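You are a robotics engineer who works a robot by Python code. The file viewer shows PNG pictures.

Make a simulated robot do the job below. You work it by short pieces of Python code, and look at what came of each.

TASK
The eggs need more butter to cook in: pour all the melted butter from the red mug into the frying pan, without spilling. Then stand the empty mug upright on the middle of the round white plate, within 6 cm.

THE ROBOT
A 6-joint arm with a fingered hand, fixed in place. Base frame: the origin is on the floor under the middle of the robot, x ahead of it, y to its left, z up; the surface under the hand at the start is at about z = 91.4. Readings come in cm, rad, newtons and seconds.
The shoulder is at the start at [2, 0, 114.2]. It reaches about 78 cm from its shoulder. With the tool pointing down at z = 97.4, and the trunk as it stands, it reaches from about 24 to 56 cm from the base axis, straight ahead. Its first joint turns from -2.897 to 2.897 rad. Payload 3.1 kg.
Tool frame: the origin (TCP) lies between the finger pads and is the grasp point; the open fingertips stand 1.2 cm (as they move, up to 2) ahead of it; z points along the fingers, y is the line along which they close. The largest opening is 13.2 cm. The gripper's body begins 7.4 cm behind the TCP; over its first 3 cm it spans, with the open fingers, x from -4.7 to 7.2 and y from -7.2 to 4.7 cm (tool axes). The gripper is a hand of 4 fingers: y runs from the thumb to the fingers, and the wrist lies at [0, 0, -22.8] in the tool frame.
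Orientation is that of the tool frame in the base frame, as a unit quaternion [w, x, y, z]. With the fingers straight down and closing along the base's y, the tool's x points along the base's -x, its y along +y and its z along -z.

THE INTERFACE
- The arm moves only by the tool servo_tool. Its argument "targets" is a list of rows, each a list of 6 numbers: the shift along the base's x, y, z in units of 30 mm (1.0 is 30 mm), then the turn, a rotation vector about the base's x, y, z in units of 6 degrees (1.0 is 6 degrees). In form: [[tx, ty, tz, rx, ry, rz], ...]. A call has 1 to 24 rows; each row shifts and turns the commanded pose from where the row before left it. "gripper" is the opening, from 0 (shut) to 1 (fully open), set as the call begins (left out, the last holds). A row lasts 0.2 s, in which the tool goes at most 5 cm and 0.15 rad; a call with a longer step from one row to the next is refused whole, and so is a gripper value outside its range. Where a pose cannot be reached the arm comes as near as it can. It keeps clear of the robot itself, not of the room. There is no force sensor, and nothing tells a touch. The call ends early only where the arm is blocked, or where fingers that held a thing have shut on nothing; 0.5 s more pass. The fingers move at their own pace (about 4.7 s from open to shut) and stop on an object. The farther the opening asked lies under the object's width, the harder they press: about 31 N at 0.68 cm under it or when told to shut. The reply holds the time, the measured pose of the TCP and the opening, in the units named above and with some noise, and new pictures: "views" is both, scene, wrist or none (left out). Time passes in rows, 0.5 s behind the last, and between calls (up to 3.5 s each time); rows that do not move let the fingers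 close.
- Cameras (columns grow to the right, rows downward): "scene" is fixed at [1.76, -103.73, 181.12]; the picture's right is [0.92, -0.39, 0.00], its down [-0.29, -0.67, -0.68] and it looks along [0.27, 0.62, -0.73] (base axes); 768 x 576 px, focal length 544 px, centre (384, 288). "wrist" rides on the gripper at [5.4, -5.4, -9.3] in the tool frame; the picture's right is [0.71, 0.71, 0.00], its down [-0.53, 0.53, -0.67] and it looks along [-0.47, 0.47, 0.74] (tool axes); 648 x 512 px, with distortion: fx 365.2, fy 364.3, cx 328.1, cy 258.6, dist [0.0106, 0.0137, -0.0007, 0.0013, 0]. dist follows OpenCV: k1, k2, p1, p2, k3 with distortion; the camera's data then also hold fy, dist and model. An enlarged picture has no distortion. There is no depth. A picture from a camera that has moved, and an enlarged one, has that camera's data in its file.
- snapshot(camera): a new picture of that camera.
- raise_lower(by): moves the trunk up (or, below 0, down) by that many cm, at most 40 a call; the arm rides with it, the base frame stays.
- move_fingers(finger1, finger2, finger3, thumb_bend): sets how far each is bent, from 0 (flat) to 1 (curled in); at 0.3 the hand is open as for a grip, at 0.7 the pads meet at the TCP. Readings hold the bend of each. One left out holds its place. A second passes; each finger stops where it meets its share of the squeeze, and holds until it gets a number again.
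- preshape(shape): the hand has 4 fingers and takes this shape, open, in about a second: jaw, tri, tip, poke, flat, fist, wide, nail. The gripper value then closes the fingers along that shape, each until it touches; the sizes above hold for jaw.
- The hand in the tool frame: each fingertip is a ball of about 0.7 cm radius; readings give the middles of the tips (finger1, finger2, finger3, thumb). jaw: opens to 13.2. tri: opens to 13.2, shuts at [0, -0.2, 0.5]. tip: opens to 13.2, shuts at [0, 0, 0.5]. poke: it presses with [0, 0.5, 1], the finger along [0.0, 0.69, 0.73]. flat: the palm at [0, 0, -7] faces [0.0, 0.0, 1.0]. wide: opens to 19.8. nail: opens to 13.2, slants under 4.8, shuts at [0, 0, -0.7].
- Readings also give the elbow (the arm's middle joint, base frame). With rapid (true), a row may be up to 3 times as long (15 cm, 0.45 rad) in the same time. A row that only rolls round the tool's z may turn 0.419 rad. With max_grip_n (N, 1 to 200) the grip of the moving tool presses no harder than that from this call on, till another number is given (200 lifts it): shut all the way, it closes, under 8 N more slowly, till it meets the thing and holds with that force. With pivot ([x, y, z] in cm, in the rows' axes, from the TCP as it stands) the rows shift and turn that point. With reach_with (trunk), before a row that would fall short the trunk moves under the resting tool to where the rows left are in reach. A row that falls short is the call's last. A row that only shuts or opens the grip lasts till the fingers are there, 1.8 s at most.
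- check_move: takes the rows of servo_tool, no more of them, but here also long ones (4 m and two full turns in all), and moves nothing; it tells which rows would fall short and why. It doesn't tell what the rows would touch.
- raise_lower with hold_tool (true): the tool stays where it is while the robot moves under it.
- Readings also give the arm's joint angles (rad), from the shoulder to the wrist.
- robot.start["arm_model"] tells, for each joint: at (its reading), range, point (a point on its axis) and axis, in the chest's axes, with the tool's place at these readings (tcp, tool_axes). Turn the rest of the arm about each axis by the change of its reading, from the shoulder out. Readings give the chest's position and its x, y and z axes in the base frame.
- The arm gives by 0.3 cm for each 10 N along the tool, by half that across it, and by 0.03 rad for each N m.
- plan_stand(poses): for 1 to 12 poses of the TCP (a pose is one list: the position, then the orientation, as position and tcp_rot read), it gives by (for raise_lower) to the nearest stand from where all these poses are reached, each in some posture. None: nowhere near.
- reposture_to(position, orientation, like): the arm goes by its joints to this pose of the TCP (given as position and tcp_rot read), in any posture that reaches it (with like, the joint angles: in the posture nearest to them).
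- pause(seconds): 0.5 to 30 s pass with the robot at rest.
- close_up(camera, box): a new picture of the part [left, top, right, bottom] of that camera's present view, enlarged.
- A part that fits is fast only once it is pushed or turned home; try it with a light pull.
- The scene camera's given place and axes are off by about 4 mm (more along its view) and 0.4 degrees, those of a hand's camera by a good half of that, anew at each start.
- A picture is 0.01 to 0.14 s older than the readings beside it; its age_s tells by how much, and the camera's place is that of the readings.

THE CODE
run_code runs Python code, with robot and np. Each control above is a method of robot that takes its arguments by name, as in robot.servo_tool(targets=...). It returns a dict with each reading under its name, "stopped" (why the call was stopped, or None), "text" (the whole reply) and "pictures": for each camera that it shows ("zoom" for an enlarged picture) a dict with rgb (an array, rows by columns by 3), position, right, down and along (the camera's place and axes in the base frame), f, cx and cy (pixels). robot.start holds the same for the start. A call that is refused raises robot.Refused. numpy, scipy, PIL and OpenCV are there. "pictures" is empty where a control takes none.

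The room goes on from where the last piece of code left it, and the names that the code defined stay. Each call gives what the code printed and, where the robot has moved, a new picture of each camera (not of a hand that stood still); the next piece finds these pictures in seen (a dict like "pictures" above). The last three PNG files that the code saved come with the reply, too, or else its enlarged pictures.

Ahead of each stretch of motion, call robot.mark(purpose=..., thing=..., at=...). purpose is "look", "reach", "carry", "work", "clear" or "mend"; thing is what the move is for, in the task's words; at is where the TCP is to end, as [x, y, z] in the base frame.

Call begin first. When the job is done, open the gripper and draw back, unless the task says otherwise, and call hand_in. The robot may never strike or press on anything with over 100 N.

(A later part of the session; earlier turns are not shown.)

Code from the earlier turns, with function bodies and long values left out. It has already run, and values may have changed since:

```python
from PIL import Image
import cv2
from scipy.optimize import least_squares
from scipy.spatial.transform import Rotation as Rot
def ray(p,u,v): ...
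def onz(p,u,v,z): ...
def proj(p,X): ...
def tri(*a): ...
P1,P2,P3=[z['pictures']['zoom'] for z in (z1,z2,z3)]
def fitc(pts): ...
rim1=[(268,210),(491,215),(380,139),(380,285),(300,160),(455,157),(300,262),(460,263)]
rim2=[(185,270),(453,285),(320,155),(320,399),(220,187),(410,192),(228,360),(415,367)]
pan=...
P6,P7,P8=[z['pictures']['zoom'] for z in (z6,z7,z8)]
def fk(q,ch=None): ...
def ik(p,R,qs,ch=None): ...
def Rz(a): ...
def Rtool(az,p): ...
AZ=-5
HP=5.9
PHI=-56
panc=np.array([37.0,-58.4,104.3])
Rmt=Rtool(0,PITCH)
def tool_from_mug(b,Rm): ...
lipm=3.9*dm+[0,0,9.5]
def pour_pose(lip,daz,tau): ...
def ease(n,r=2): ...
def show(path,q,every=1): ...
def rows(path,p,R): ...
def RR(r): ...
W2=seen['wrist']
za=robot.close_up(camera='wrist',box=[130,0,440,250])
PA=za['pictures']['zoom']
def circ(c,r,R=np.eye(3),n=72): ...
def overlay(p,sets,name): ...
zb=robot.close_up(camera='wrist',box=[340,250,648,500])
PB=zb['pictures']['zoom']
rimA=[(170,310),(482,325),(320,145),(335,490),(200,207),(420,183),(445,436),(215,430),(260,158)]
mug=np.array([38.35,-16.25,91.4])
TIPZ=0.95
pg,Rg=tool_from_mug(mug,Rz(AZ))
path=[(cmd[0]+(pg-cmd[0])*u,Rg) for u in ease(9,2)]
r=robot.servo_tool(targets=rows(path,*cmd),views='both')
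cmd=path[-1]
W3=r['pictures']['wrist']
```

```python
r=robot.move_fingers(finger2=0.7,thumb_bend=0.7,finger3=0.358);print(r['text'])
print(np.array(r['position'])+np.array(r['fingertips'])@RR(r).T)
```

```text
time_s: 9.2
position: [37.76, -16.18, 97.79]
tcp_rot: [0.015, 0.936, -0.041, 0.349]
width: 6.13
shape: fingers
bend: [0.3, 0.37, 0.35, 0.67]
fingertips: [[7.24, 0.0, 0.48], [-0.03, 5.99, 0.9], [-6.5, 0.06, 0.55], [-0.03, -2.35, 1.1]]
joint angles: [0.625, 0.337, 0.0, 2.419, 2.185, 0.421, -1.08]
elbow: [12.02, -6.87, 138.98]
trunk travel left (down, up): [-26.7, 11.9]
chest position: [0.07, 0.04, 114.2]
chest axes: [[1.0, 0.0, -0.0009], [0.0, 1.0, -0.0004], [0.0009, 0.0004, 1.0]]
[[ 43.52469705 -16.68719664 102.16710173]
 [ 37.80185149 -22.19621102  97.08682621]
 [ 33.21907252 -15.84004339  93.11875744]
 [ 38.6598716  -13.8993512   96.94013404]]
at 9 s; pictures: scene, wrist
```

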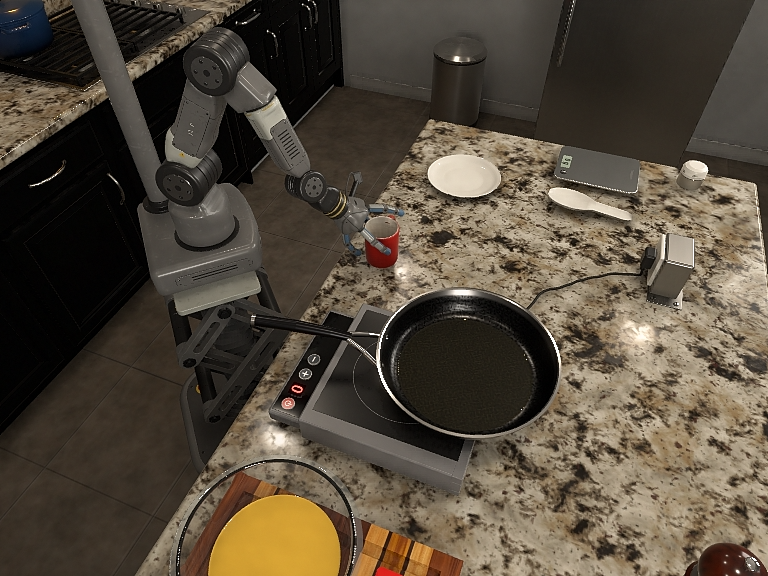

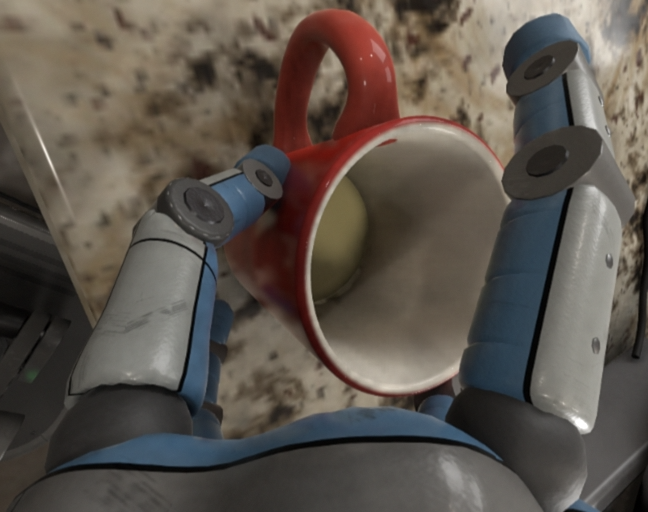

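```python
W4=seen['wrist']
PC=robot.close_up(camera='scene',box=[320,190,430,280])['pictures']['zoom']
PD=robot.close_up(camera='wrist',box=[160,60,560,440])['pictures']['zoom']
tips=np.array(r['position'])+np.array(r['fingertips'])@RR(r).T
overlay(PC,[(tips,(0,255,0))],'a.png');overlay(PD,[(tips,(0,255,0))],'b.png')
print(robot.snapshot(camera='wrist')['text'])
```

```text
taken
at 9 s; pictures: a.png, b.png
```

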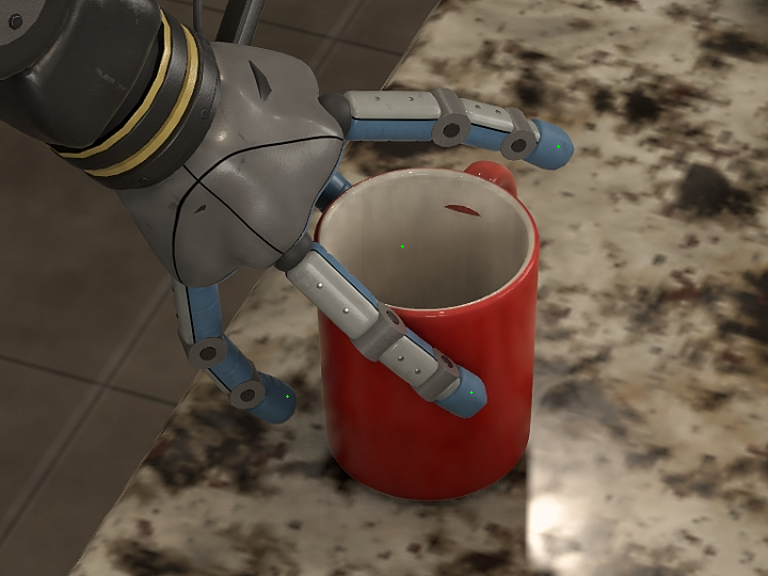

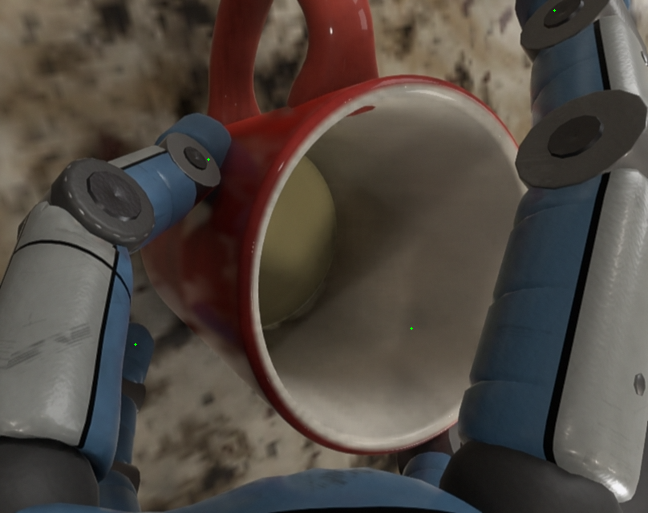

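```python
rimC=[(314,240),(540,245),(428,168),(428,317),(346,189),(504,187),(508,294)]
print('scene',fitc([onz(PC,*q,100.7) for q in rimC]),'before',fitc([onz(P1,*q,100.7) for q in rim1]))
print('base',fitc([onz(PC,*q,91.4) for q in [(327,447),(346,475),(386,495),(425,500),(466,495),(505,476),(527,442)]]))
def rim_pts(p,c,r,R=np.eye(3),w=14):
    # red/white boundary of the rim, searched radially
    im=p['rgb'].astype(float);red=cv2.GaussianBlur((im[...,0]-im[...,1])/(im[...,0]+im[...,1]+10),(3,3),0)
    from scipy.ndimage import map_coordinates as mc
    uv=proj(p,circ(c,r,R));cc=uv.mean(0);out=[]
    for a in uv:
        d=(a-cc)/np.linalg.norm(a-cc);t=np.arange(-w,w,.5);P=a+t[:,None]*d
        v=mc(red,[P[:,1],P[:,0]],order=1);k=np.where(v>0.25)[0]
        if len(k) and k[0]>0: out.append(P[k[0]])
    return np.array(out)
a=rim_pts(W3,mug+[0,0,9.4],3.75);print(len(a),fitc([onz(W3,*q,100.8) for q in a]))
b=rim_pts(W4,mug+[-.1,-1.8,9.4],3.75,w=20);print(len(b),fitc([onz(W4,*q,100.8) for q in b]))
print(tips,(tips[1]+tips[3])/2)
```

```text
scene (array([ 37.92, -17.99,   3.98]), np.float64(0.03)) before (array([ 38.08, -16.27,   3.96]), np.float64(0.04))
base (array([ 37.96, -17.79,   3.81]), np.float64(0.03))
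29 (array([ 38.34, -16.21,   3.92]), np.float64(0.43))
38 (array([ 38.3 , -17.99,   3.92]), np.float64(0.28))
[[ 43.52469705 -16.68719664 102.16710173]
 [ 37.80185149 -22.19621102  97.08682621]
 [ 33.21907252 -15.84004339  93.11875744]
 [ 38.6598716  -13.8993512   96.94013404]] [ 38.23086155 -18.04778111  97.01348013]
at 9 s; pictures: none, as the robot has not moved
```

```python
r_grip=r
mug=np.array([38.22,-18.0,91.4])
Rmt=Rz(AZ).T@cmd[1];tmt=Rz(AZ).T@(np.array(r['position'])-mug);print(tmt)
path=[(cmd[0]+np.array([0,0,3.5])*u,cmd[1]) for u in ease(5,2)]
robot.mark(purpose='carry',thing='red mug',at=path[-1][0].tolist())
r=robot.servo_tool(targets=rows(path,*cmd),views='wrist');print(r['text']);cmd=path[-1]
W5=r['pictures']['wrist']
Image.fromarray(robot.close_up(camera='scene',box=[320,180,440,280])['pictures']['zoom']['rgb']).save('b.png')
```

```text
[-0.61687301  1.77298271  6.39      ]
max step cm 1.17 rad 0.000
time_s: 10.5
position: [37.72, -16.27, 101.4]
tcp_rot: [0.015, 0.936, -0.041, 0.349]
width: 6.01
shape: fingers
bend: [0.3, 0.35, 0.35, 0.68]
fingertips: [[7.24, 0.0, 0.48], [0.07, 6.39, 0.86], [-6.5, 0.06, 0.55], [-0.1, -1.93, 0.95]]
joint angles: [0.625, 0.208, 0.0, 2.403, 1.869, 0.356, -0.74]
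elbow: [9.13, -5.22, 140.4]
joints allow a turn about the tool's z of: [3.665, -2.269]
trunk travel left (down, up): [-26.7, 11.9]
chest position: [0.07, 0.02, 114.2]
chest axes: [[1.0, 0.0, -0.0009], [0.0, 1.0, -0.0003], [0.0009, 0.0003, 1.0]]
at 11 s; pictures: scene, wrist, b.png
```

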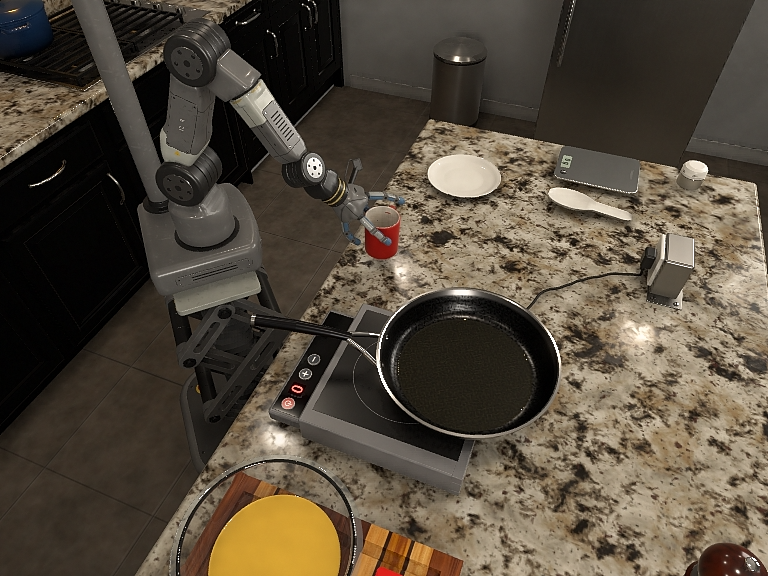

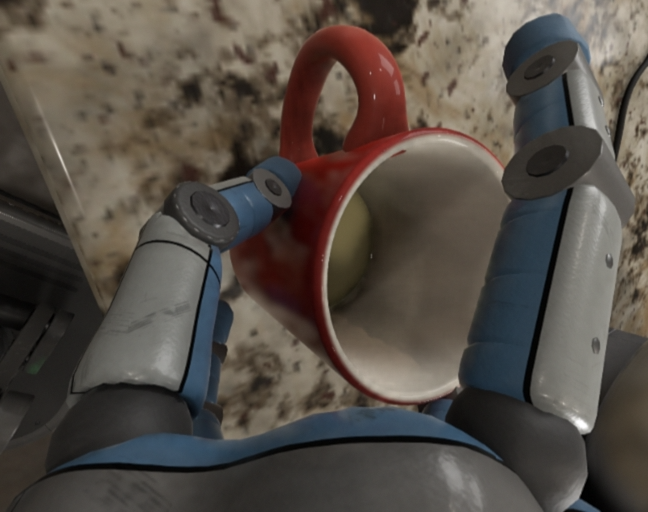

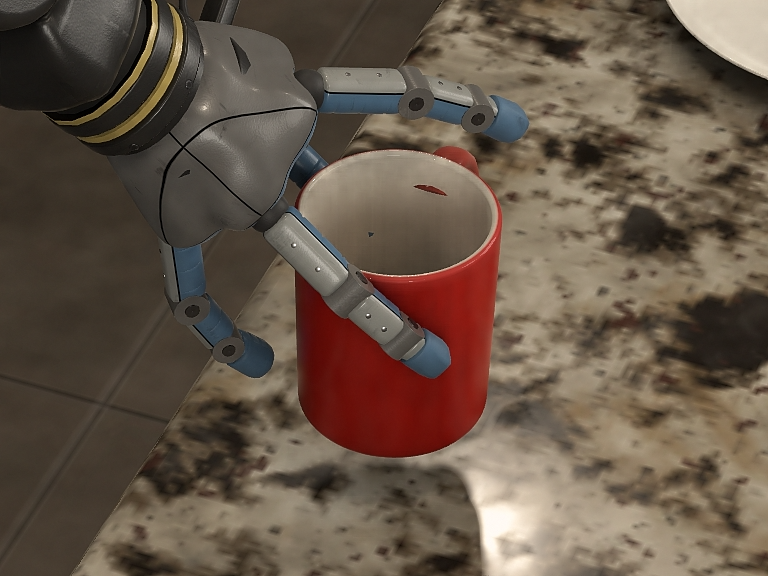

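```python
from scipy.ndimage import map_coordinates as mc
def rim_pts(p,c,r,R=np.eye(3),w=14):
    im=p['rgb'].astype(float);red=cv2.GaussianBlur((im[...,0]-im[...,1])/(im[...,0]+im[...,1]+10),(3,3),0)
    uv=proj(p,circ(c,r,R,120));cc=uv.mean(0);out=[]
    for a in uv:
        d=(a-cc)/np.linalg.norm(a-cc);t=np.arange(-w,w,.5);P=a+t[:,None]*d
        v=mc(red,[P[:,1],P[:,0]],order=1);k=np.where(v>0.16)[0]
        if len(k) and k[0]>0: out.append(P[k[0]])
    return np.array(out)
def fit_rim(p,c,R,rad=3.82,w=25):
    for ww in (w,10):
        pts=rim_pts(p,c,rad,R,ww);rays=np.array([ray(p,*q)[1] for q in pts]);o=np.array(p['position'])
        def f(x):
            n=(R@Rot.from_rotvec([x[3],x[4],0]).as_matrix())[:,2];X=o+rays*(((x[:3]-o)@n)/(rays@n))[:,None]
            return np.linalg.norm(X-x[:3],axis=1)-rad
        z=least_squares(f,[*c,0,0],loss='cauchy',f_scale=.03);c=z.x[:3];R=R@Rot.from_rotvec([z.x[3],z.x[4],0]).as_matrix()
    return c,R,len(pts),np.median(np.abs(z.fun))
# every wrist picture is read as if taken from the grip pose, so the result is the pose in the hand
def inhand(p,c=None,R=np.eye(3),w=25):
    pp=dict(W4);pp['rgb']=p['rgb']
    c,R,n,e=fit_rim(pp,mug+[0,-.3,9.4] if c is None else c,R,w=w);print('rim',c.round(2),'axis',R[:,2].round(3),n,round(e,3));return c,R
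inhand(W3,np.array([38.35,-16.25,100.8]));inhand(W4);ih5=inhand(W5);inhand(robot.snapshot(camera='wrist')['pictures']['wrist'])
from scipy.interpolate import PchipInterpolator as PI
tmt=np.array([-0.6,2.2,6.4])
b0=cmd[0]-Rz(AZ)@tmt;lip0=b0+Rz(AZ)@lipm;print(b0,lip0)
K=np.array([[0,*lip0,AZ+PHI,0],[.3,40,-25,114.5,-70,0],[.55,39.5,-38,117,-100,6],[.8,39,-50,115,-140,28],[1,38.5,-54.5,112.3,-165,52]])
def kp(K,us):
    f=PI(K[:,0],K[:,1:]);return [pour_pose(f(u)[:3],*f(u)[3:]) for u in us]
mp=kp(K,ease(24,2));path=[tool_from_mug(*m) for m in mp]
q=show(path,np.array(r['joint angles']),2);rw=rows(path,*cmd)
K2=np.array([[52,38.5,-54.5,112.3,-165,52],[70,38.5,-55,109.3,-174,70],[90,38.5,-55,107.3,-178,90],[118,38.5,-55,107.3,-178,118]])
mp2=kp(K2,np.arange(55,119,7));path2=[tool_from_mug(*m) for m in mp2];show(path2,q)
obst=np.vstack([np.c_[circ(panc,15.8,n=120),np.full(120,.2)],np.c_[np.linspace([23,-51.3,104.5],[18.8,-49.2,107.7],6),np.full(6,1.5)],np.c_[np.linspace([18.8,-49.2,107.7],[4.4,-42,111.5],20),np.full(20,1.6)]])
def clear(mp,q):
    for m in mp:
        p,R=tool_from_mug(*m);q,_=ik(p,R,q);J=fk(q)[2]
        parts={'mug':(np.vstack([circ(m[0]+m[1][:,2]*h,4,m[1],24) for h in (0,3,6,9.5)]),0),'tips':(p+np.array(r['fingertips'])@R.T,.9),'palm':(p+np.outer([-8.5,-12,-16,-19],R[:,2]),4.8),'wrist':(J[5][None],6),'fore':(np.linspace(J[4],J[5],8),4.5)}
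        print(round(np.degrees(np.arccos(m[1][2,2]))),{k:round(float((np.linalg.norm(X[:,None]-obst[None,:,:3],axis=2)-obst[:,3]).min()-rad),1) for k,(X,rad) in parts.items()},'low',parts['mug'][0][:,2].min().round(1),parts['tips'][0][:,2].min().round(1))
    return q
q=clear(mp[::3],np.array(r['joint angles']));clear(mp2,q)
print(robot.check_move(targets=rw)['text'])
```

```text
rim [ 38.43 -15.89 100.96] axis [0.013 0.013 1.   ] 84 0.002
rim [ 38.27 -17.83 100.96] axis [0.01  0.015 1.   ] 77 0.001
rim [ 38.25 -18.29 101.05] axis [0.04  0.017 0.999] 72 0.002
rim [ 38.25 -18.29 101.05] axis [0.04  0.017 0.999] 72 0.002
[ 38.13508978 -18.43960144  95.1169741 ] [ 40.0258473  -21.85061829 104.6169741 ]
0 [ 37.7 -16.2 102.2] [ 0.62  0.19  2.39  1.81  0.35 -0.68] dq 0.06 e 0.000 wrist [ 22.8 -14.9 119.4] 
2 [ 37.8 -16.5 105.4] [ 0.62  0.09  2.36  1.45  0.33 -0.27] dq 0.24 e 0.000 wrist [ 23.  -14.9 122.6] 
4 [ 38.1 -17.4 108.6] [0.61 0.02 2.29 1.07 0.34 0.16] dq 0.20 e 0.000 wrist [ 23.3 -15.1 125.8] 
6 [ 38.5 -18.6 110.9] [ 0.61 -0.01  2.23  0.81  0.35  0.49] dq 0.15 e 0.000 wrist [ 23.9 -15.3 128.1] 
8 [ 39.1 -21.1 112.4] [0.62 0.02 2.14 0.58 0.36 0.8 ] dq 0.18 e 0.000 wrist [ 25.  -16.4 129.7] 
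10 [ 40.1 -26.1 113.7] [0.65 0.11 1.95 0.28 0.41 1.24] dq 0.22 e 0.000 wrist [ 27.2 -19.4 131.3] 
12 [ 41.3 -31.6 114.5] [0.69 0.26 1.72 0.05 0.51 1.64] dq 0.19 e 0.000 wrist [ 30.1 -23.1 132.5] 
14 [ 42.6 -36.8 114.8] [ 0.72  0.44  1.42 -0.05  0.66  1.94] dq 0.17 e 0.000 wrist [ 33.1 -27.5 133.3] 
16 [ 44.  -42.4 115. ] [ 0.78  0.68  1.   -0.03  0.88  2.18] dq 0.23 e 0.000 wrist [ 35.5 -33.2 134. ] 
18 [ 44.8 -47.  115.1] [0.84 1.04 0.33 0.01 1.2  2.4 ] dq 0.41 e 0.000 wrist [ 36.2 -38.  134.2] 
20 [ 45.  -50.7 115.2] [0.89 1.1  0.25 0.09 1.13 2.6 ] dq 0.10 e 0.036 wrist [ 34.4 -40.3 132.8] 
22 [ 44.8 -53.2 115.2] [0.94 1.13 0.25 0.16 1.04 2.74] dq 0.06 e 0.039 wrist [ 32.7 -42.1 131.6] 
23 [ 44.7 -53.6 115.2] [0.95 1.13 0.25 0.18 1.02 2.77] dq 0.03 e 0.037 wrist [ 32.4 -42.4 131.4] 
max step cm 2.96 rad 0.157
0 [ 44.5 -54.  114.9] [0.96 1.14 0.25 0.21 1.   2.79] dq 0.03 e 0.028 wrist [ 32.  -42.9 130.8] 
1 [ 44.1 -54.7 114.4] [0.99 1.16 0.25 0.28 0.94 2.84] dq 0.08 e 0.005 wrist [ 30.9 -44.1 129.7] 
2 [ 43.6 -55.2 114. ] [ 1.02  1.39 -0.16  0.33  1.06  2.94] dq 0.41 e 0.000 wrist [ 29.3 -44.3 127.9] LIM
3 [ 43.  -55.4 113.6] [ 1.05  1.53 -0.38  0.4   1.06  3.  ] dq 0.22 e 0.000 wrist [ 27.5 -44.1 125.9] LIM
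4 [ 42.3 -55.6 113.3] [ 1.07  1.65 -0.53  0.48  1.03  3.04] dq 0.15 e 0.000 wrist [ 25.7 -43.9 123.7] LIM
5 [ 41.6 -55.6 113.4] [ 1.1   1.74 -0.64  0.58  0.98  3.06] dq 0.11 e 0.000 wrist [ 24.  -43.8 121.7] LIM
6 [ 40.9 -55.7 113.7] [ 1.14  1.81 -0.71  0.7   0.93  3.05] dq 0.12 e 0.000 wrist [ 22.4 -43.9 119.9] LIM
7 [ 40.1 -55.7 113.9] [ 1.16  1.88 -0.77  0.83  0.87  3.02] dq 0.13 e 0.000 wrist [ 20.9 -43.9 117.9] LIM
8 [ 39.2 -55.7 114.1] [ 1.19  1.94 -0.81  0.98  0.81  2.97] dq 0.15 e 0.000 wrist [ 19.8 -44.  115.7] LIM
9 [ 38.4 -55.7 114.1] [ 1.2   2.   -0.83  1.14  0.74  2.9 ] dq 0.17 e 0.000 wrist [ 18.9 -44.  113.4] LIM
0 {'mug': 20.0, 'tips': 19.1, 'palm': 22.5, 'wrist': 26.0, 'fore': 27.5} low 95.8 97.5
0 {'mug': 19.3, 'tips': 18.4, 'palm': 23.2, 'wrist': 27.6, 'fore': 29.1} low 100.7 102.4
0 {'mug': 17.6, 'tips': 17.5, 'palm': 23.6, 'wrist': 29.4, 'fore': 30.9} low 104.5 106.3
1 {'mug': 13.2, 'tips': 14.3, 'palm': 21.3, 'wrist': 29.8, 'fore': 31.3} low 106.5 108.5
6 {'mug': 6.5, 'tips': 9.8, 'palm': 17.1, 'wrist': 28.4, 'fore': 29.9} low 107.5 110.1
16 {'mug': 2.6, 'tips': 7.4, 'palm': 13.8, 'wrist': 25.7, 'fore': 27.2} low 107.1 111.1
30 {'mug': 3.0, 'tips': 7.7, 'palm': 13.0, 'wrist': 24.1, 'fore': 25.4} low 106.5 111.8
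46 {'mug': 4.1, 'tips': 8.4, 'palm': 13.4, 'wrist': 21.6, 'fore': 22.1} low 106.3 110.7
55 {'mug': 4.2, 'tips': 8.6, 'palm': 13.3, 'wrist': 19.8, 'fore': 20.3} low 106.2 109.9
62 {'mug': 4.0, 'tips': 8.2, 'palm': 12.7, 'wrist': 18.0, 'fore': 18.7} low 105.9 109.1
69 {'mug': 4.0, 'tips': 7.9, 'palm': 12.1, 'wrist': 15.7, 'fore': 15.3} low 105.9 108.5
76 {'mug': 4.0, 'tips': 7.7, 'palm': 11.3, 'wrist': 13.2, 'fore': 12.8} low 106.1 108.0
83 {'mug': 4.1, 'tips': 7.6, 'palm': 10.5, 'wrist': 10.6, 'fore': 10.6} low 106.4 107.6
90 {'mug': 4.7, 'tips': 7.6, 'palm': 9.0, 'wrist': 8.3, 'fore': 8.6} low 107.2 107.7
97 {'mug': 5.5, 'tips': 7.9, 'palm': 7.0, 'wrist': 6.0, 'fore': 6.7} low 107.2 108.2
104 {'mug': 6.6, 'tips': 8.1, 'palm': 5.0, 'wrist': 3.7, 'fore': 4.8} low 107.2 108.6
111 {'mug': 7.6, 'tips': 8.4, 'palm': 3.0, 'wrist': 1.4, 'fore': 2.9} low 107.2 109.0
118 {'mug': 8.8, 'tips': 8.8, 'palm': 1.1, 'wrist': -0.7, 'fore': 0.8} low 107.2 109.2
would fall short: row 20, 21, 22, 23, 24 (row 20: the arm is stretched; short by 1.8 cm and 0.122 rad; the last pose is in reach with the trunk moved by 10.0 cm; with reach_with the robot looks for a place from which the rows are in reach)
fingertips at the last pose, as now bent (base frame): [[40.5, -59.7, 115.3], [40.8, -51.4, 110.3], [48.6, -48.7, 114.3], [46.2, -54.9, 115.6]]
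at 11 s; pictures: scene, wrist
```

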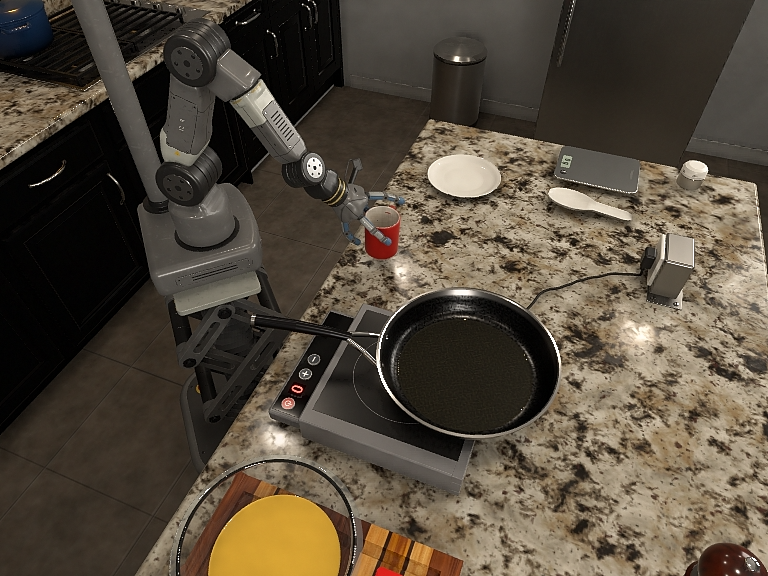

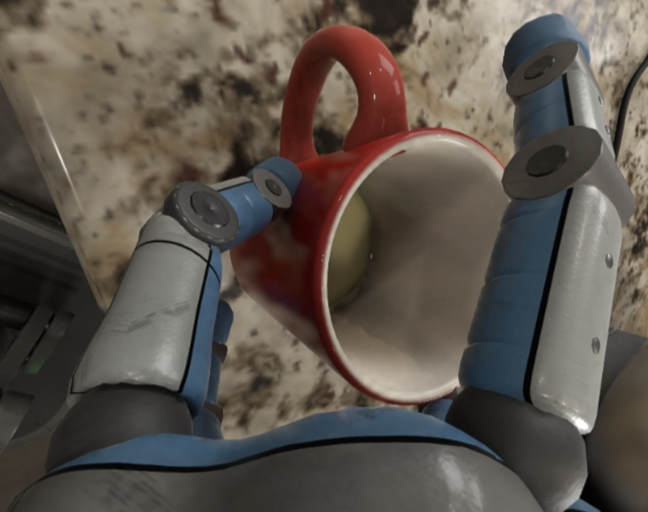

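```python
def mpose(c,taz,tau,phi):
    R=Rz(phi)@Rot.from_euler('y',tau,degrees=True).as_matrix()@Rz(-phi)
    z=R@Rmt[:,2];R=Rz(taz-np.degrees(np.arctan2(z[1],z[0])))@R
    return np.array(c)-9.5*R[:,2],R
def kp(K,us):
    f=PI(K[:,0],K[:,1:]);return [mpose(f(u)[:3],*f(u)[3:]) for u in us]
c0=b0+[0,0,9.5]
K=np.array([[0,*c0,AZ,0,-90],[.25,38.1,-22,113.5,-8,0,-90],[.5,38,-33,117.3,-18,8,-90],[.75,38,-46,117.3,-29,29,-88],[1,38,-53,114.8,-34,52,-76]])
mp=kp(K,ease(24,2));path=[tool_from_mug(*m) for m in mp]
q=show(path,np.array(r['joint angles']),2);rw=rows(path,*cmd)
K2=np.array([[52,38,-53,114.8,-34,52,-76],[72,38,-53.5,112.3,-35,72,-57],[90,38,-54,110.5,-37,90,-51],[102,38,-54,110.3,-38,102,-48],[118,38,-54,110.3,-39,118,-44]])
mp2=kp(K2,np.arange(55,119,7));path2=[tool_from_mug(*m) for m in mp2];show(path2,q)
q=clear(mp[::3],np.array(r['joint angles']));clear(mp2,q)
print([m[1][:,2].round(2) for m in mp2])
print(robot.check_move(targets=rw)['text'])
print(robot.check_move(targets=rows(path[2::3]+path2,*cmd))['text'])
```

```text
0 [ 37.7 -16.2 102.2] [ 0.62  0.19  2.39  1.81  0.35 -0.68] dq 0.06 e 0.000 wrist [ 22.8 -14.9 119.4] 
2 [ 37.7 -16.8 105.4] [ 0.63  0.1   2.35  1.43  0.35 -0.27] dq 0.24 e 0.000 wrist [ 22.9 -15.4 122.6] 
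4 [ 37.8 -18.3 108.6] [0.67 0.04 2.27 1.09 0.4  0.08] dq 0.15 e 0.000 wrist [ 22.9 -16.6 125.8] 
6 [ 37.8 -20.3 110.9] [0.71 0.03 2.19 0.91 0.46 0.27] dq 0.08 e 0.000 wrist [ 23.  -18.1 128.1] 
8 [ 38.  -23.7 112.8] [0.77 0.06 2.07 0.79 0.51 0.46] dq 0.10 e 0.000 wrist [ 23.4 -20.7 130. ] 
10 [ 38.4 -28.2 114.3] [0.83 0.14 1.92 0.71 0.56 0.66] dq 0.10 e 0.000 wrist [ 24.  -24.1 131.4] 
12 [ 38.9 -32.7 114.7] [0.88 0.24 1.78 0.68 0.57 0.84] dq 0.09 e 0.000 wrist [ 24.6 -27.5 131.6] 
14 [ 39.7 -37.9 115. ] [0.93 0.36 1.61 0.66 0.57 1.08] dq 0.12 e 0.000 wrist [ 25.3 -31.3 131.4] 
16 [ 40.4 -42.7 115.5] [0.97 0.48 1.44 0.67 0.57 1.31] dq 0.11 e 0.000 wrist [ 25.8 -34.8 131.1] 
18 [ 41.  -46.3 115.8] [1.   0.57 1.32 0.71 0.55 1.48] dq 0.09 e 0.000 wrist [ 26.  -37.3 130.4] 
20 [ 41.4 -49.4 115.4] [1.02 0.66 1.19 0.73 0.54 1.67] dq 0.10 e 0.000 wrist [ 26.2 -39.6 129.4] 
22 [ 41.6 -51.4 114.8] [1.04 0.74 1.11 0.74 0.54 1.83] dq 0.07 e 0.000 wrist [ 26.4 -41.2 128.3] 
23 [ 41.6 -51.8 114.7] [1.04 0.75 1.09 0.75 0.54 1.87] dq 0.03 e 0.000 wrist [ 26.4 -41.5 128.1] 
max step cm 2.68 rad 0.133
0 [ 41.7 -52.  114.5] [1.04 0.77 1.06 0.72 0.55 1.99] dq 0.12 e 0.000 wrist [ 26.6 -41.8 128.1] 
1 [ 41.8 -52.7 114. ] [1.04 0.81 1.   0.69 0.57 2.23] dq 0.25 e 0.000 wrist [ 26.8 -42.5 127.8] 
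2 [ 41.7 -53.5 113.6] [1.05 0.83 0.99 0.73 0.55 2.38] dq 0.15 e 0.000 wrist [ 26.6 -42.9 127. ] 
3 [ 41.6 -54.1 113.2] [1.06 0.83 1.05 0.88 0.48 2.38] dq 0.16 e 0.000 wrist [ 26.  -43.  125.6] 
4 [ 41.3 -54.7 112.7] [1.07 0.82 1.12 1.16 0.42 2.23] dq 0.28 e 0.000 wrist [ 25.3 -42.9 123.8] 
5 [ 41.  -55.1 112.6] [1.08 0.82 1.2  1.53 0.4  1.97] dq 0.37 e 0.000 wrist [ 24.5 -42.6 122. ] 
6 [ 40.7 -55.3 112.8] [1.09 0.81 1.27 1.89 0.43 1.72] dq 0.36 e 0.000 wrist [ 23.7 -42.2 120.4] 
7 [ 40.3 -55.4 113. ] [1.1  0.81 1.34 2.16 0.52 1.54] dq 0.27 e 0.000 wrist [ 23.  -41.8 118.7] 
8 [ 39.9 -55.5 113.3] [1.11 0.83 1.38 2.34 0.63 1.45] dq 0.19 e 0.000 wrist [ 22.4 -41.4 116.8] 
9 [ 39.5 -55.5 113.5] [1.12 0.85 1.42 2.47 0.75 1.4 ] dq 0.13 e 0.000 wrist [ 21.9 -41.2 114.9] 
0 {'mug': 20.0, 'tips': 19.1, 'palm': 22.5, 'wrist': 26.0, 'fore': 27.5} low 95.8 97.5
0 {'mug': 18.7, 'tips': 17.7, 'palm': 22.6, 'wrist': 26.8, 'fore': 28.3} low 100.7 102.5
0 {'mug': 15.9, 'tips': 15.9, 'palm': 21.8, 'wrist': 26.9, 'fore': 28.4} low 104.5 106.2
4 {'mug': 11.0, 'tips': 12.3, 'palm': 19.1, 'wrist': 25.8, 'fore': 27.3} low 106.9 109.0
11 {'mug': 5.6, 'tips': 8.5, 'palm': 15.6, 'wrist': 23.7, 'fore': 25.2} low 107.2 110.1
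23 {'mug': 2.5, 'tips': 7.1, 'palm': 12.7, 'wrist': 21.0, 'fore': 22.5} low 107.0 111.0
35 {'mug': 3.5, 'tips': 7.0, 'palm': 12.0, 'wrist': 18.7, 'fore': 20.2} low 107.0 111.6
48 {'mug': 4.5, 'tips': 7.2, 'palm': 11.4, 'wrist': 16.3, 'fore': 17.8} low 106.1 109.9
55 {'mug': 4.4, 'tips': 7.6, 'palm': 11.2, 'wrist': 15.4, 'fore': 16.9} low 105.7 109.0
62 {'mug': 4.1, 'tips': 8.1, 'palm': 11.1, 'wrist': 15.0, 'fore': 16.5} low 105.5 108.4
69 {'mug': 4.0, 'tips': 7.5, 'palm': 10.9, 'wrist': 14.1, 'fore': 15.6} low 105.5 108.0
76 {'mug': 4.0, 'tips': 7.2, 'palm': 10.3, 'wrist': 12.6, 'fore': 14.1} low 105.7 107.6
83 {'mug': 4.1, 'tips': 7.0, 'palm': 9.6, 'wrist': 10.8, 'fore': 12.3} low 105.9 107.2
90 {'mug': 4.4, 'tips': 6.9, 'palm': 9.0, 'wrist': 9.1, 'fore': 10.6} low 106.5 107.2
97 {'mug': 5.0, 'tips': 6.9, 'palm': 8.2, 'wrist': 7.6, 'fore': 9.1} low 106.4 107.6
104 {'mug': 5.8, 'tips': 7.0, 'palm': 6.9, 'wrist': 6.1, 'fore': 7.6} low 106.4 108.2
111 {'mug': 6.8, 'tips': 7.2, 'palm': 5.6, 'wrist': 4.7, 'fore': 6.2} low 106.6 107.9
118 {'mug': 8.0, 'tips': 7.5, 'palm': 4.4, 'wrist': 3.3, 'fore': 4.8} low 106.8 107.8
[array([-0.78, -0.24,  0.57]), array([-0.86, -0.21,  0.47]), array([-0.92, -0.15,  0.36]), array([-0.97, -0.08,  0.24]), array([-0.99, -0.01,  0.12]), array([-1.  ,  0.05,  0.  ]), array([-0.99,  0.1 , -0.12]), array([-0.96,  0.14, -0.24]), array([-0.92,  0.17, -0.36]), array([-0.86,  0.18, -0.47])]
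every row is in reach
fingertips at the last pose, as now bent (base frame): [[39.2, -58.4, 116.2], [37.9, -51.9, 109.3], [44.3, -46.2, 112.6], [43.4, -52.3, 115.5]]
max step cm 7.57 rad 0.364
every row is in reach
fingertips at the last pose, as now bent (base frame): [[36.7, -59.1, 107.7], [43.0, -52.0, 109.5], [42.6, -53.0, 118.5], [39.3, -57.4, 114.5]]
at 11 s; pictures: scene, wrist
```

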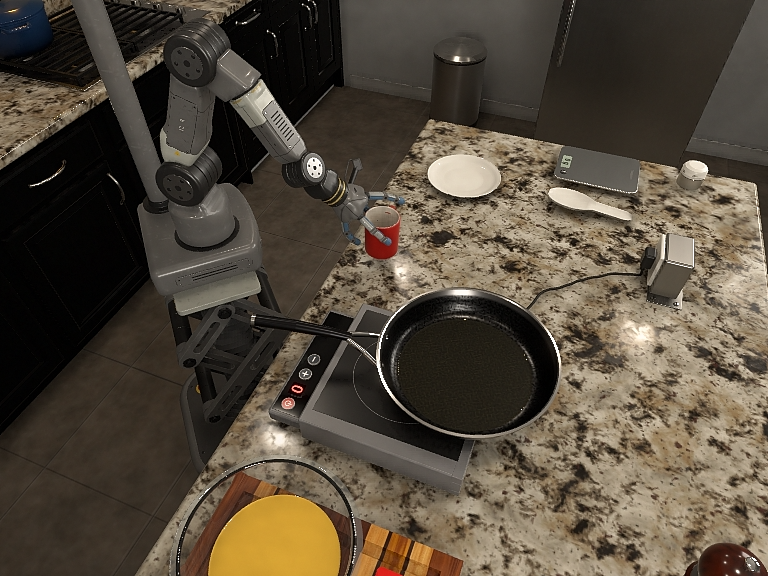

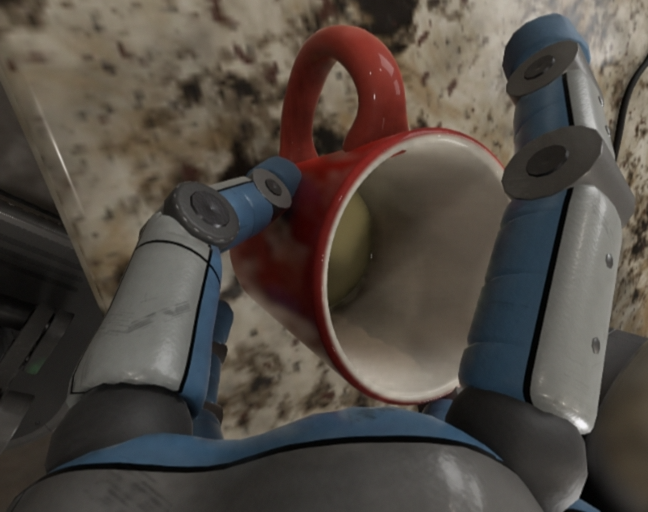

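```python
K=np.array([[0,*c0,AZ,0,-90],[.25,38.1,-22,113.8,-8,0,-90],[.5,38,-33,117.8,-18,7,-90],[.75,38,-46,117.8,-29,26,-88],[1,38,-53,114.8,-34,52,-76]])
mp=kp(K,.75*ease(20,3));path=[tool_from_mug(*m) for m in mp]
robot.mark(purpose='carry',thing='red mug',at=path[-1][0].tolist())
r=robot.servo_tool(targets=rows(path,*cmd),views='wrist');print(r['text']);cmd=path[-1]
print(r['stopped'],np.array(r['position'])-cmd[0])
ih=inhand(r['pictures']['wrist'],*ih5)
PE=robot.close_up(camera='scene',box=[320,160,600,400])['pictures']['zoom']
m=mp[-1];overlay(PE,[(circ(m[0]+9.5*m[1][:,2],3.95,m[1]),(0,255,0)),(circ(m[0],3.8,m[1]),(0,255,255))],'b.png')
```

```text
max step cm 2.57 rad 0.122
time_s: 15.5
position: [40.27, -43.52, 115.99]
tcp_rot: [-0.027, 0.77, -0.503, 0.392]
width: 5.98
shape: fingers
bend: [0.3, 0.34, 0.35, 0.68]
fingertips: [[7.24, 0.0, 0.48], [-0.01, 6.5, 0.72], [-6.5, 0.06, 0.55], [-0.1, -1.93, 0.95]]
joint angles: [0.981, 0.49, 0.0, 1.386, 0.616, 0.604, 1.353]
elbow: [10.8, -13.29, 136.85]
joints allow a turn about the tool's z of: [1.571, -4.363]
trunk travel left (down, up): [-26.7, 11.9]
chest position: [0.16, -0.05, 114.03]
chest axes: [[1.0, 0.0, -0.001], [0.0, 1.0, 0.0005], [0.001, -0.0005, 1.0]]
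None [-0.14954497  0.09926164  0.00325316]
rim [ 38.25 -18.37 101.06] axis [0.043 0.012 0.999] 75 0.001
at 16 s; pictures: scene, wrist, b.png
```

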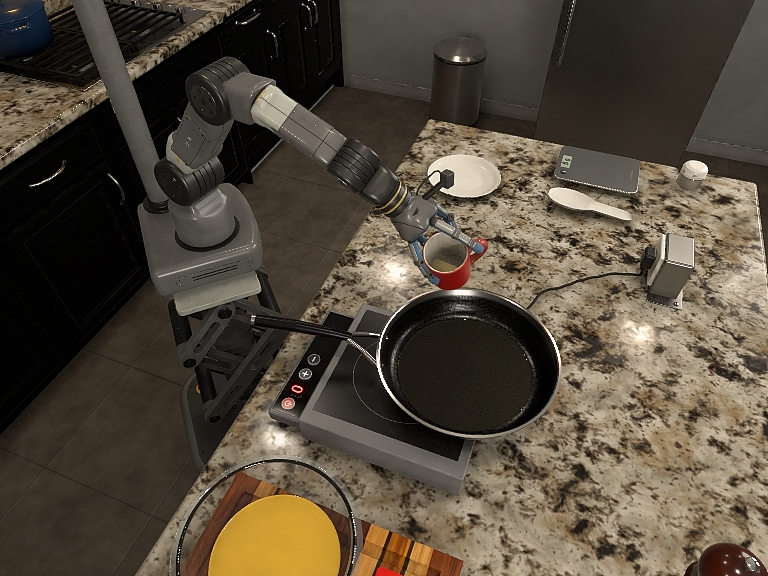

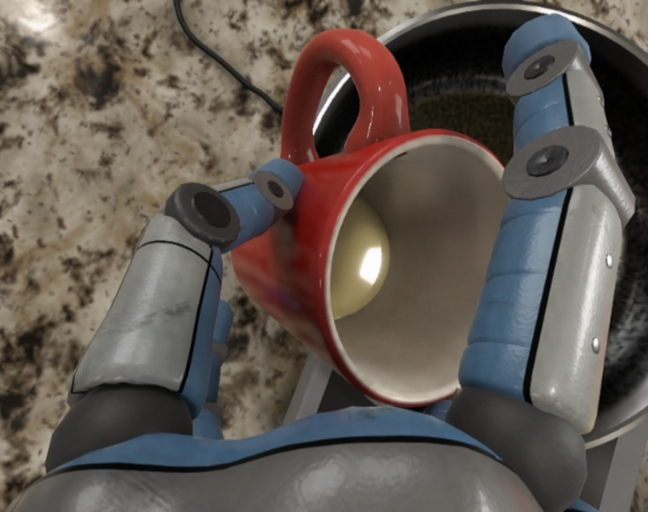

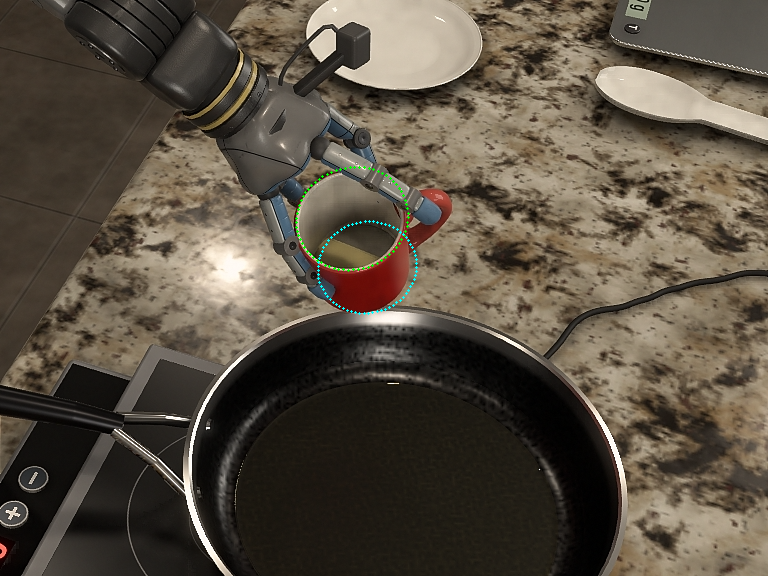

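```python
W6=r['pictures']['wrist']
for z in (103,104,105): print(z,fitc([onz(W6,*q,z) for q in [(314,125),(383,35),(440,8),(500,0),(580,14),(646,54),(590,447),(646,417)]]),fitc([onz(P3,*q,z) for q in pan]))
KK=np.array([[26,38,-46,117.8,-29,26,-88],[52,38,-53,114.9,-34,52,-76],[72,38.3,-54,112.3,-35,72,-58],[90,38.5,-54.5,110.5,-37,90,-52],[102,38.5,-54.5,110.3,-38,102,-49],[118,38.5,-54.5,110.3,-39,118,-45]])
mp=kp(KK,26+(62-26)*ease(13,3));path=[tool_from_mug(*m) for m in mp]
rw=rows(path,*cmd);c=robot.check_move(targets=rw);assert 'every row is in reach' in c['text'],c['text']
robot.mark(purpose='work',thing='melted butter',at=path[-1][0].tolist())
r=robot.servo_tool(targets=rw,views='wrist');print(r['text']);cmd=path[-1]
print(r['stopped'],np.array(r['position'])-cmd[0])
ih=inhand(r['pictures']['wrist'],*ih)
PE=robot.close_up(camera='scene',box=[330,200,610,440])['pictures']['zoom']
m=mp[-1];overlay(PE,[(circ(m[0]+9.5*m[1][:,2],3.95,m[1]),(0,255,0))],'b.png')
```

```text
103 (array([ 37.03, -58.99,  16.67]), np.float64(0.2)) (array([ 37.61, -57.64,  16.14]), np.float64(0.3))
104 (array([ 37.13, -58.31,  16.  ]), np.float64(0.19)) (array([ 37.15, -58.23,  15.93]), np.float64(0.3))
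105 (array([ 37.22, -57.62,  15.34]), np.float64(0.18)) (array([ 36.69, -58.82,  15.72]), np.float64(0.29))
max step cm 1.41 rad 0.096
time_s: 18.4
position: [41.68, -53.15, 114.12]
tcp_rot: [0.203, -0.435, 0.776, -0.409]
width: 5.99
shape: fingers
bend: [0.3, 0.34, 0.35, 0.68]
fingertips: [[7.24, 0.0, 0.48], [-0.1, 6.62, 0.66], [-6.5, 0.06, 0.55], [-0.02, -1.78, 0.99]]
joint angles: [1.052, 0.799, 0.0, 1.019, 0.744, 0.552, 2.149]
elbow: [12.71, -18.85, 130.97]
joints allow a turn about the tool's z of: [0.873, -5.061]
trunk travel left (down, up): [-26.7, 11.9]
chest position: [0.18, -0.09, 114.03]
chest axes: [[1.0, 0.0, -0.0011], [0.0, 1.0, 0.0008], [0.0011, -0.0008, 1.0]]
None [-0.20640725 -0.10056684  0.00114294]
rim [ 38.21 -18.43 101.08] axis [0.036 0.016 0.999] 68 0.0
at 19 s; pictures: scene, wrist, b.png
```

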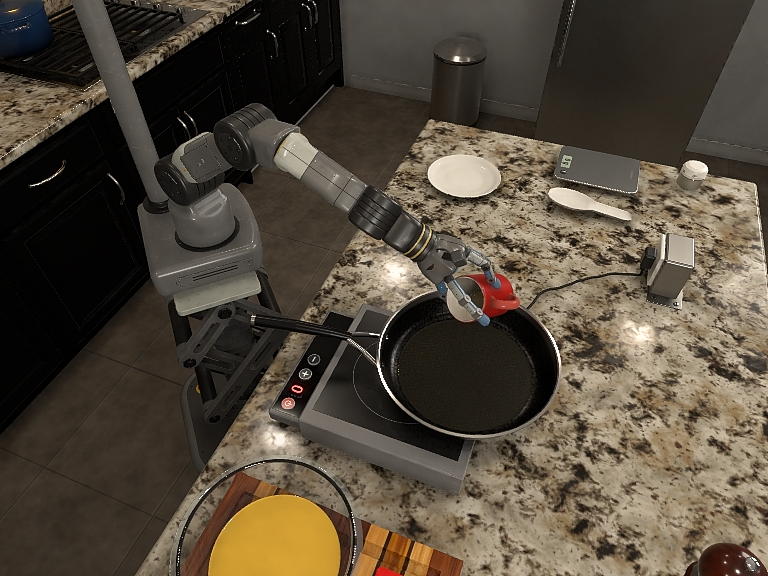

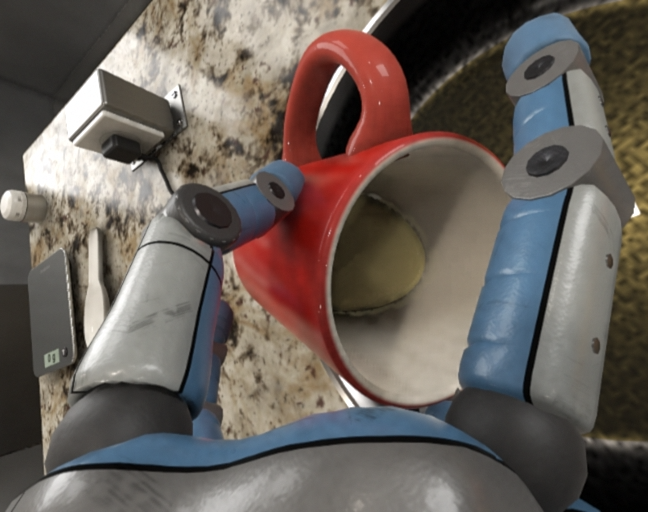

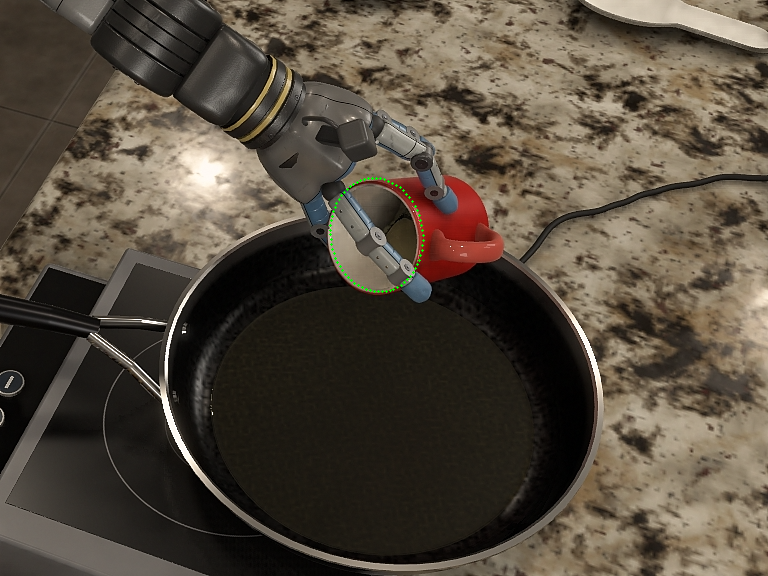

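```python
taus=np.r_[63.5,66,68.5,np.linspace(70.5,89,21)]
mp=kp(KK,taus);path=[tool_from_mug(*m) for m in mp]
rw=rows(path,*cmd);c=robot.check_move(targets=rw);assert 'every row is in reach' in c['text'],c['text']
robot.mark(purpose='work',thing='melted butter',at=path[-1][0].tolist())
r=robot.servo_tool(targets=rw,views='wrist');print(r['text']);cmd=path[-1]
print(r['stopped'],np.array(r['position'])-cmd[0])
Image.fromarray(r['pictures']['wrist']['rgb']).save('a.png')
ih=inhand(r['pictures']['wrist'],*ih)
PE=robot.close_up(camera='scene',box=[330,200,610,440])['pictures']['zoom']
Image.fromarray(PE['rgb']).save('b.png')
```

```text
max step cm 0.36 rad 0.074
time_s: 24.1
position: [41.38, -55.66, 112.51]
tcp_rot: [0.355, -0.171, 0.825, -0.405]
width: 5.99
shape: fingers
bend: [0.3, 0.34, 0.35, 0.68]
fingertips: [[7.24, 0.0, 0.48], [-0.1, 6.62, 0.66], [-6.5, 0.06, 0.55], [-0.02, -1.78, 0.99]]
joint angles: [1.082, 0.836, 0.0, 1.154, 1.449, 0.396, 2.026]
elbow: [12.6, -19.73, 130.15]
joints allow a turn about the tool's z of: [0.873, -5.061]
trunk travel left (down, up): [-26.7, 11.9]
chest position: [0.17, -0.1, 114.03]
chest axes: [[1.0, 0.0, -0.0011], [0.0, 1.0, 0.0009], [0.0011, -0.0009, 1.0]]
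None [-0.22056125 -0.17504824 -0.07734824]
rim [ 38.18 -18.44 101.1 ] axis [0.028 0.018 0.999] 63 0.0
at 26 s; pictures: scene, wrist, a.png, b.png
```

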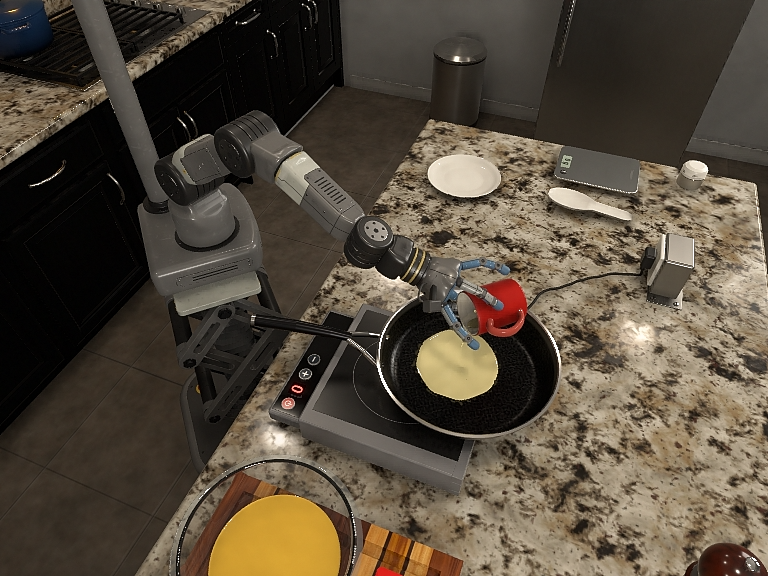

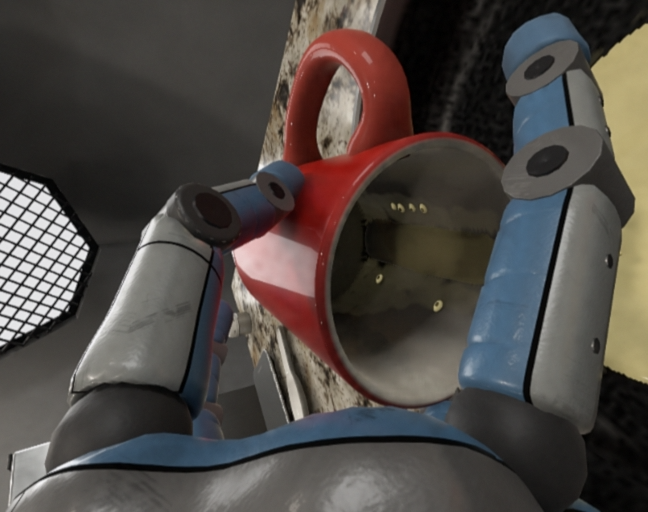

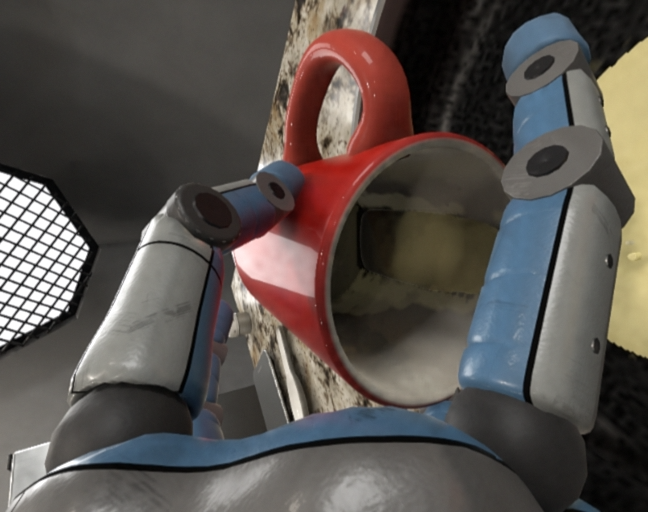

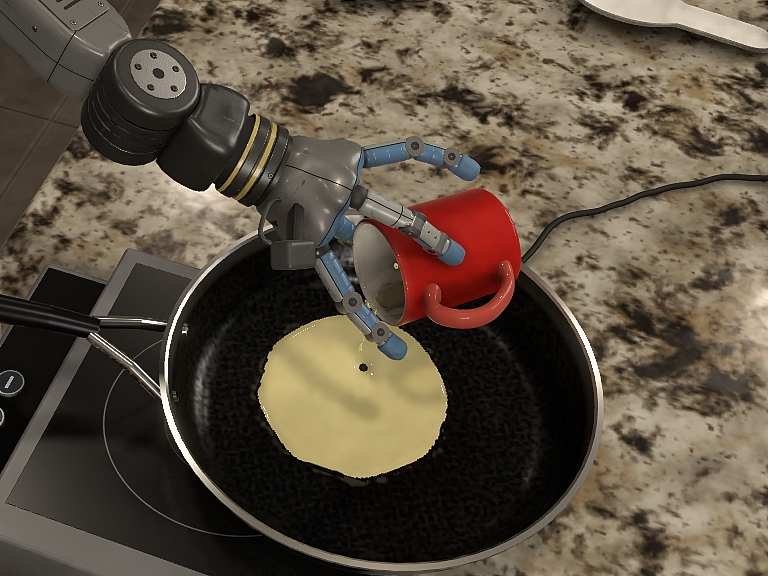

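```python
KK=np.vstack([KK,[126,38.5,-54.5,110.5,-39,126,-42]])
mp=kp(KK,89+(123-89)*ease(14,2));path=[tool_from_mug(*m) for m in mp]
show(path,np.array(r['joint angles']),4);clear(mp[-1:],np.array(r['joint angles']))
rw=rows(path,*cmd)+[[0]*6]*10;c=robot.check_move(targets=rw);assert 'every row is in reach' in c['text'],c['text']
robot.mark(purpose='work',thing='melted butter',at=path[-1][0].tolist())
r=robot.servo_tool(targets=rw,views='wrist');print(r['text']);cmd=path[-1]
print(r['stopped'],np.array(r['position'])-cmd[0])
ih=inhand(r['pictures']['wrist'],*ih)
Image.fromarray(robot.close_up(camera='wrist',box=[260,110,640,410])['pictures']['zoom']['rgb']).save('a.png')
PE=robot.close_up(camera='scene',box=[330,220,610,450])['pictures']['zoom']
Image.fromarray(PE['rgb']).save('b.png')
```

```text
0 [ 41.6 -55.5 112.6] [1.08 0.84 1.16 1.51 0.4  1.98] dq 0.07 e 0.000 wrist [ 24.9 -43.  121.8] 
4 [ 41.1 -55.8 112.9] [1.09 0.84 1.27 2.02 0.46 1.62] dq 0.12 e 0.000 wrist [ 23.8 -42.4 119.4] 
8 [ 40.4 -55.9 113.3] [1.11 0.85 1.35 2.36 0.63 1.43] dq 0.07 e 0.000 wrist [ 22.8 -41.8 116.5] 
12 [ 39.8 -56.  113.7] [1.12 0.9  1.38 2.51 0.81 1.41] dq 0.03 e 0.000 wrist [ 22.1 -41.6 113.7] 
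13 [ 39.8 -56.  113.7] [1.12 0.9  1.39 2.52 0.83 1.41] dq 0.02 e 0.000 wrist [ 22.  -41.7 113.5] 
123 {'mug': 8.6, 'tips': 7.6, 'palm': 3.5, 'wrist': 2.3, 'fore': 3.8} low 107.0 107.8
max step cm 0.20 rad 0.055
time_s: 34.3
position: [39.64, -56.06, 113.74]
tcp_rot: [0.567, 0.025, 0.704, -0.428]
width: 5.99
shape: fingers
bend: [0.3, 0.34, 0.35, 0.68]
fingertips: [[7.24, 0.0, 0.48], [-0.1, 6.62, 0.66], [-6.5, 0.06, 0.55], [-0.02, -1.78, 0.99]]
joint angles: [1.126, 0.894, 0.0, 1.395, 2.519, 0.833, 1.414]
elbow: [12.16, -21.36, 129.12]
joints allow a turn about the tool's z of: [1.571, -4.363]
trunk travel left (down, up): [-26.7, 11.9]
chest position: [0.16, -0.1, 114.03]
chest axes: [[1.0, 0.0, -0.001], [0.0, 1.0, 0.0009], [0.001, -0.0009, 1.0]]
None [-0.11180454 -0.06676785  0.02372308]
rim [ 38.17 -18.44 101.11] axis [0.025 0.016 1.   ] 62 0.001
at 36 s; pictures: scene, wrist, a.png, b.png
```

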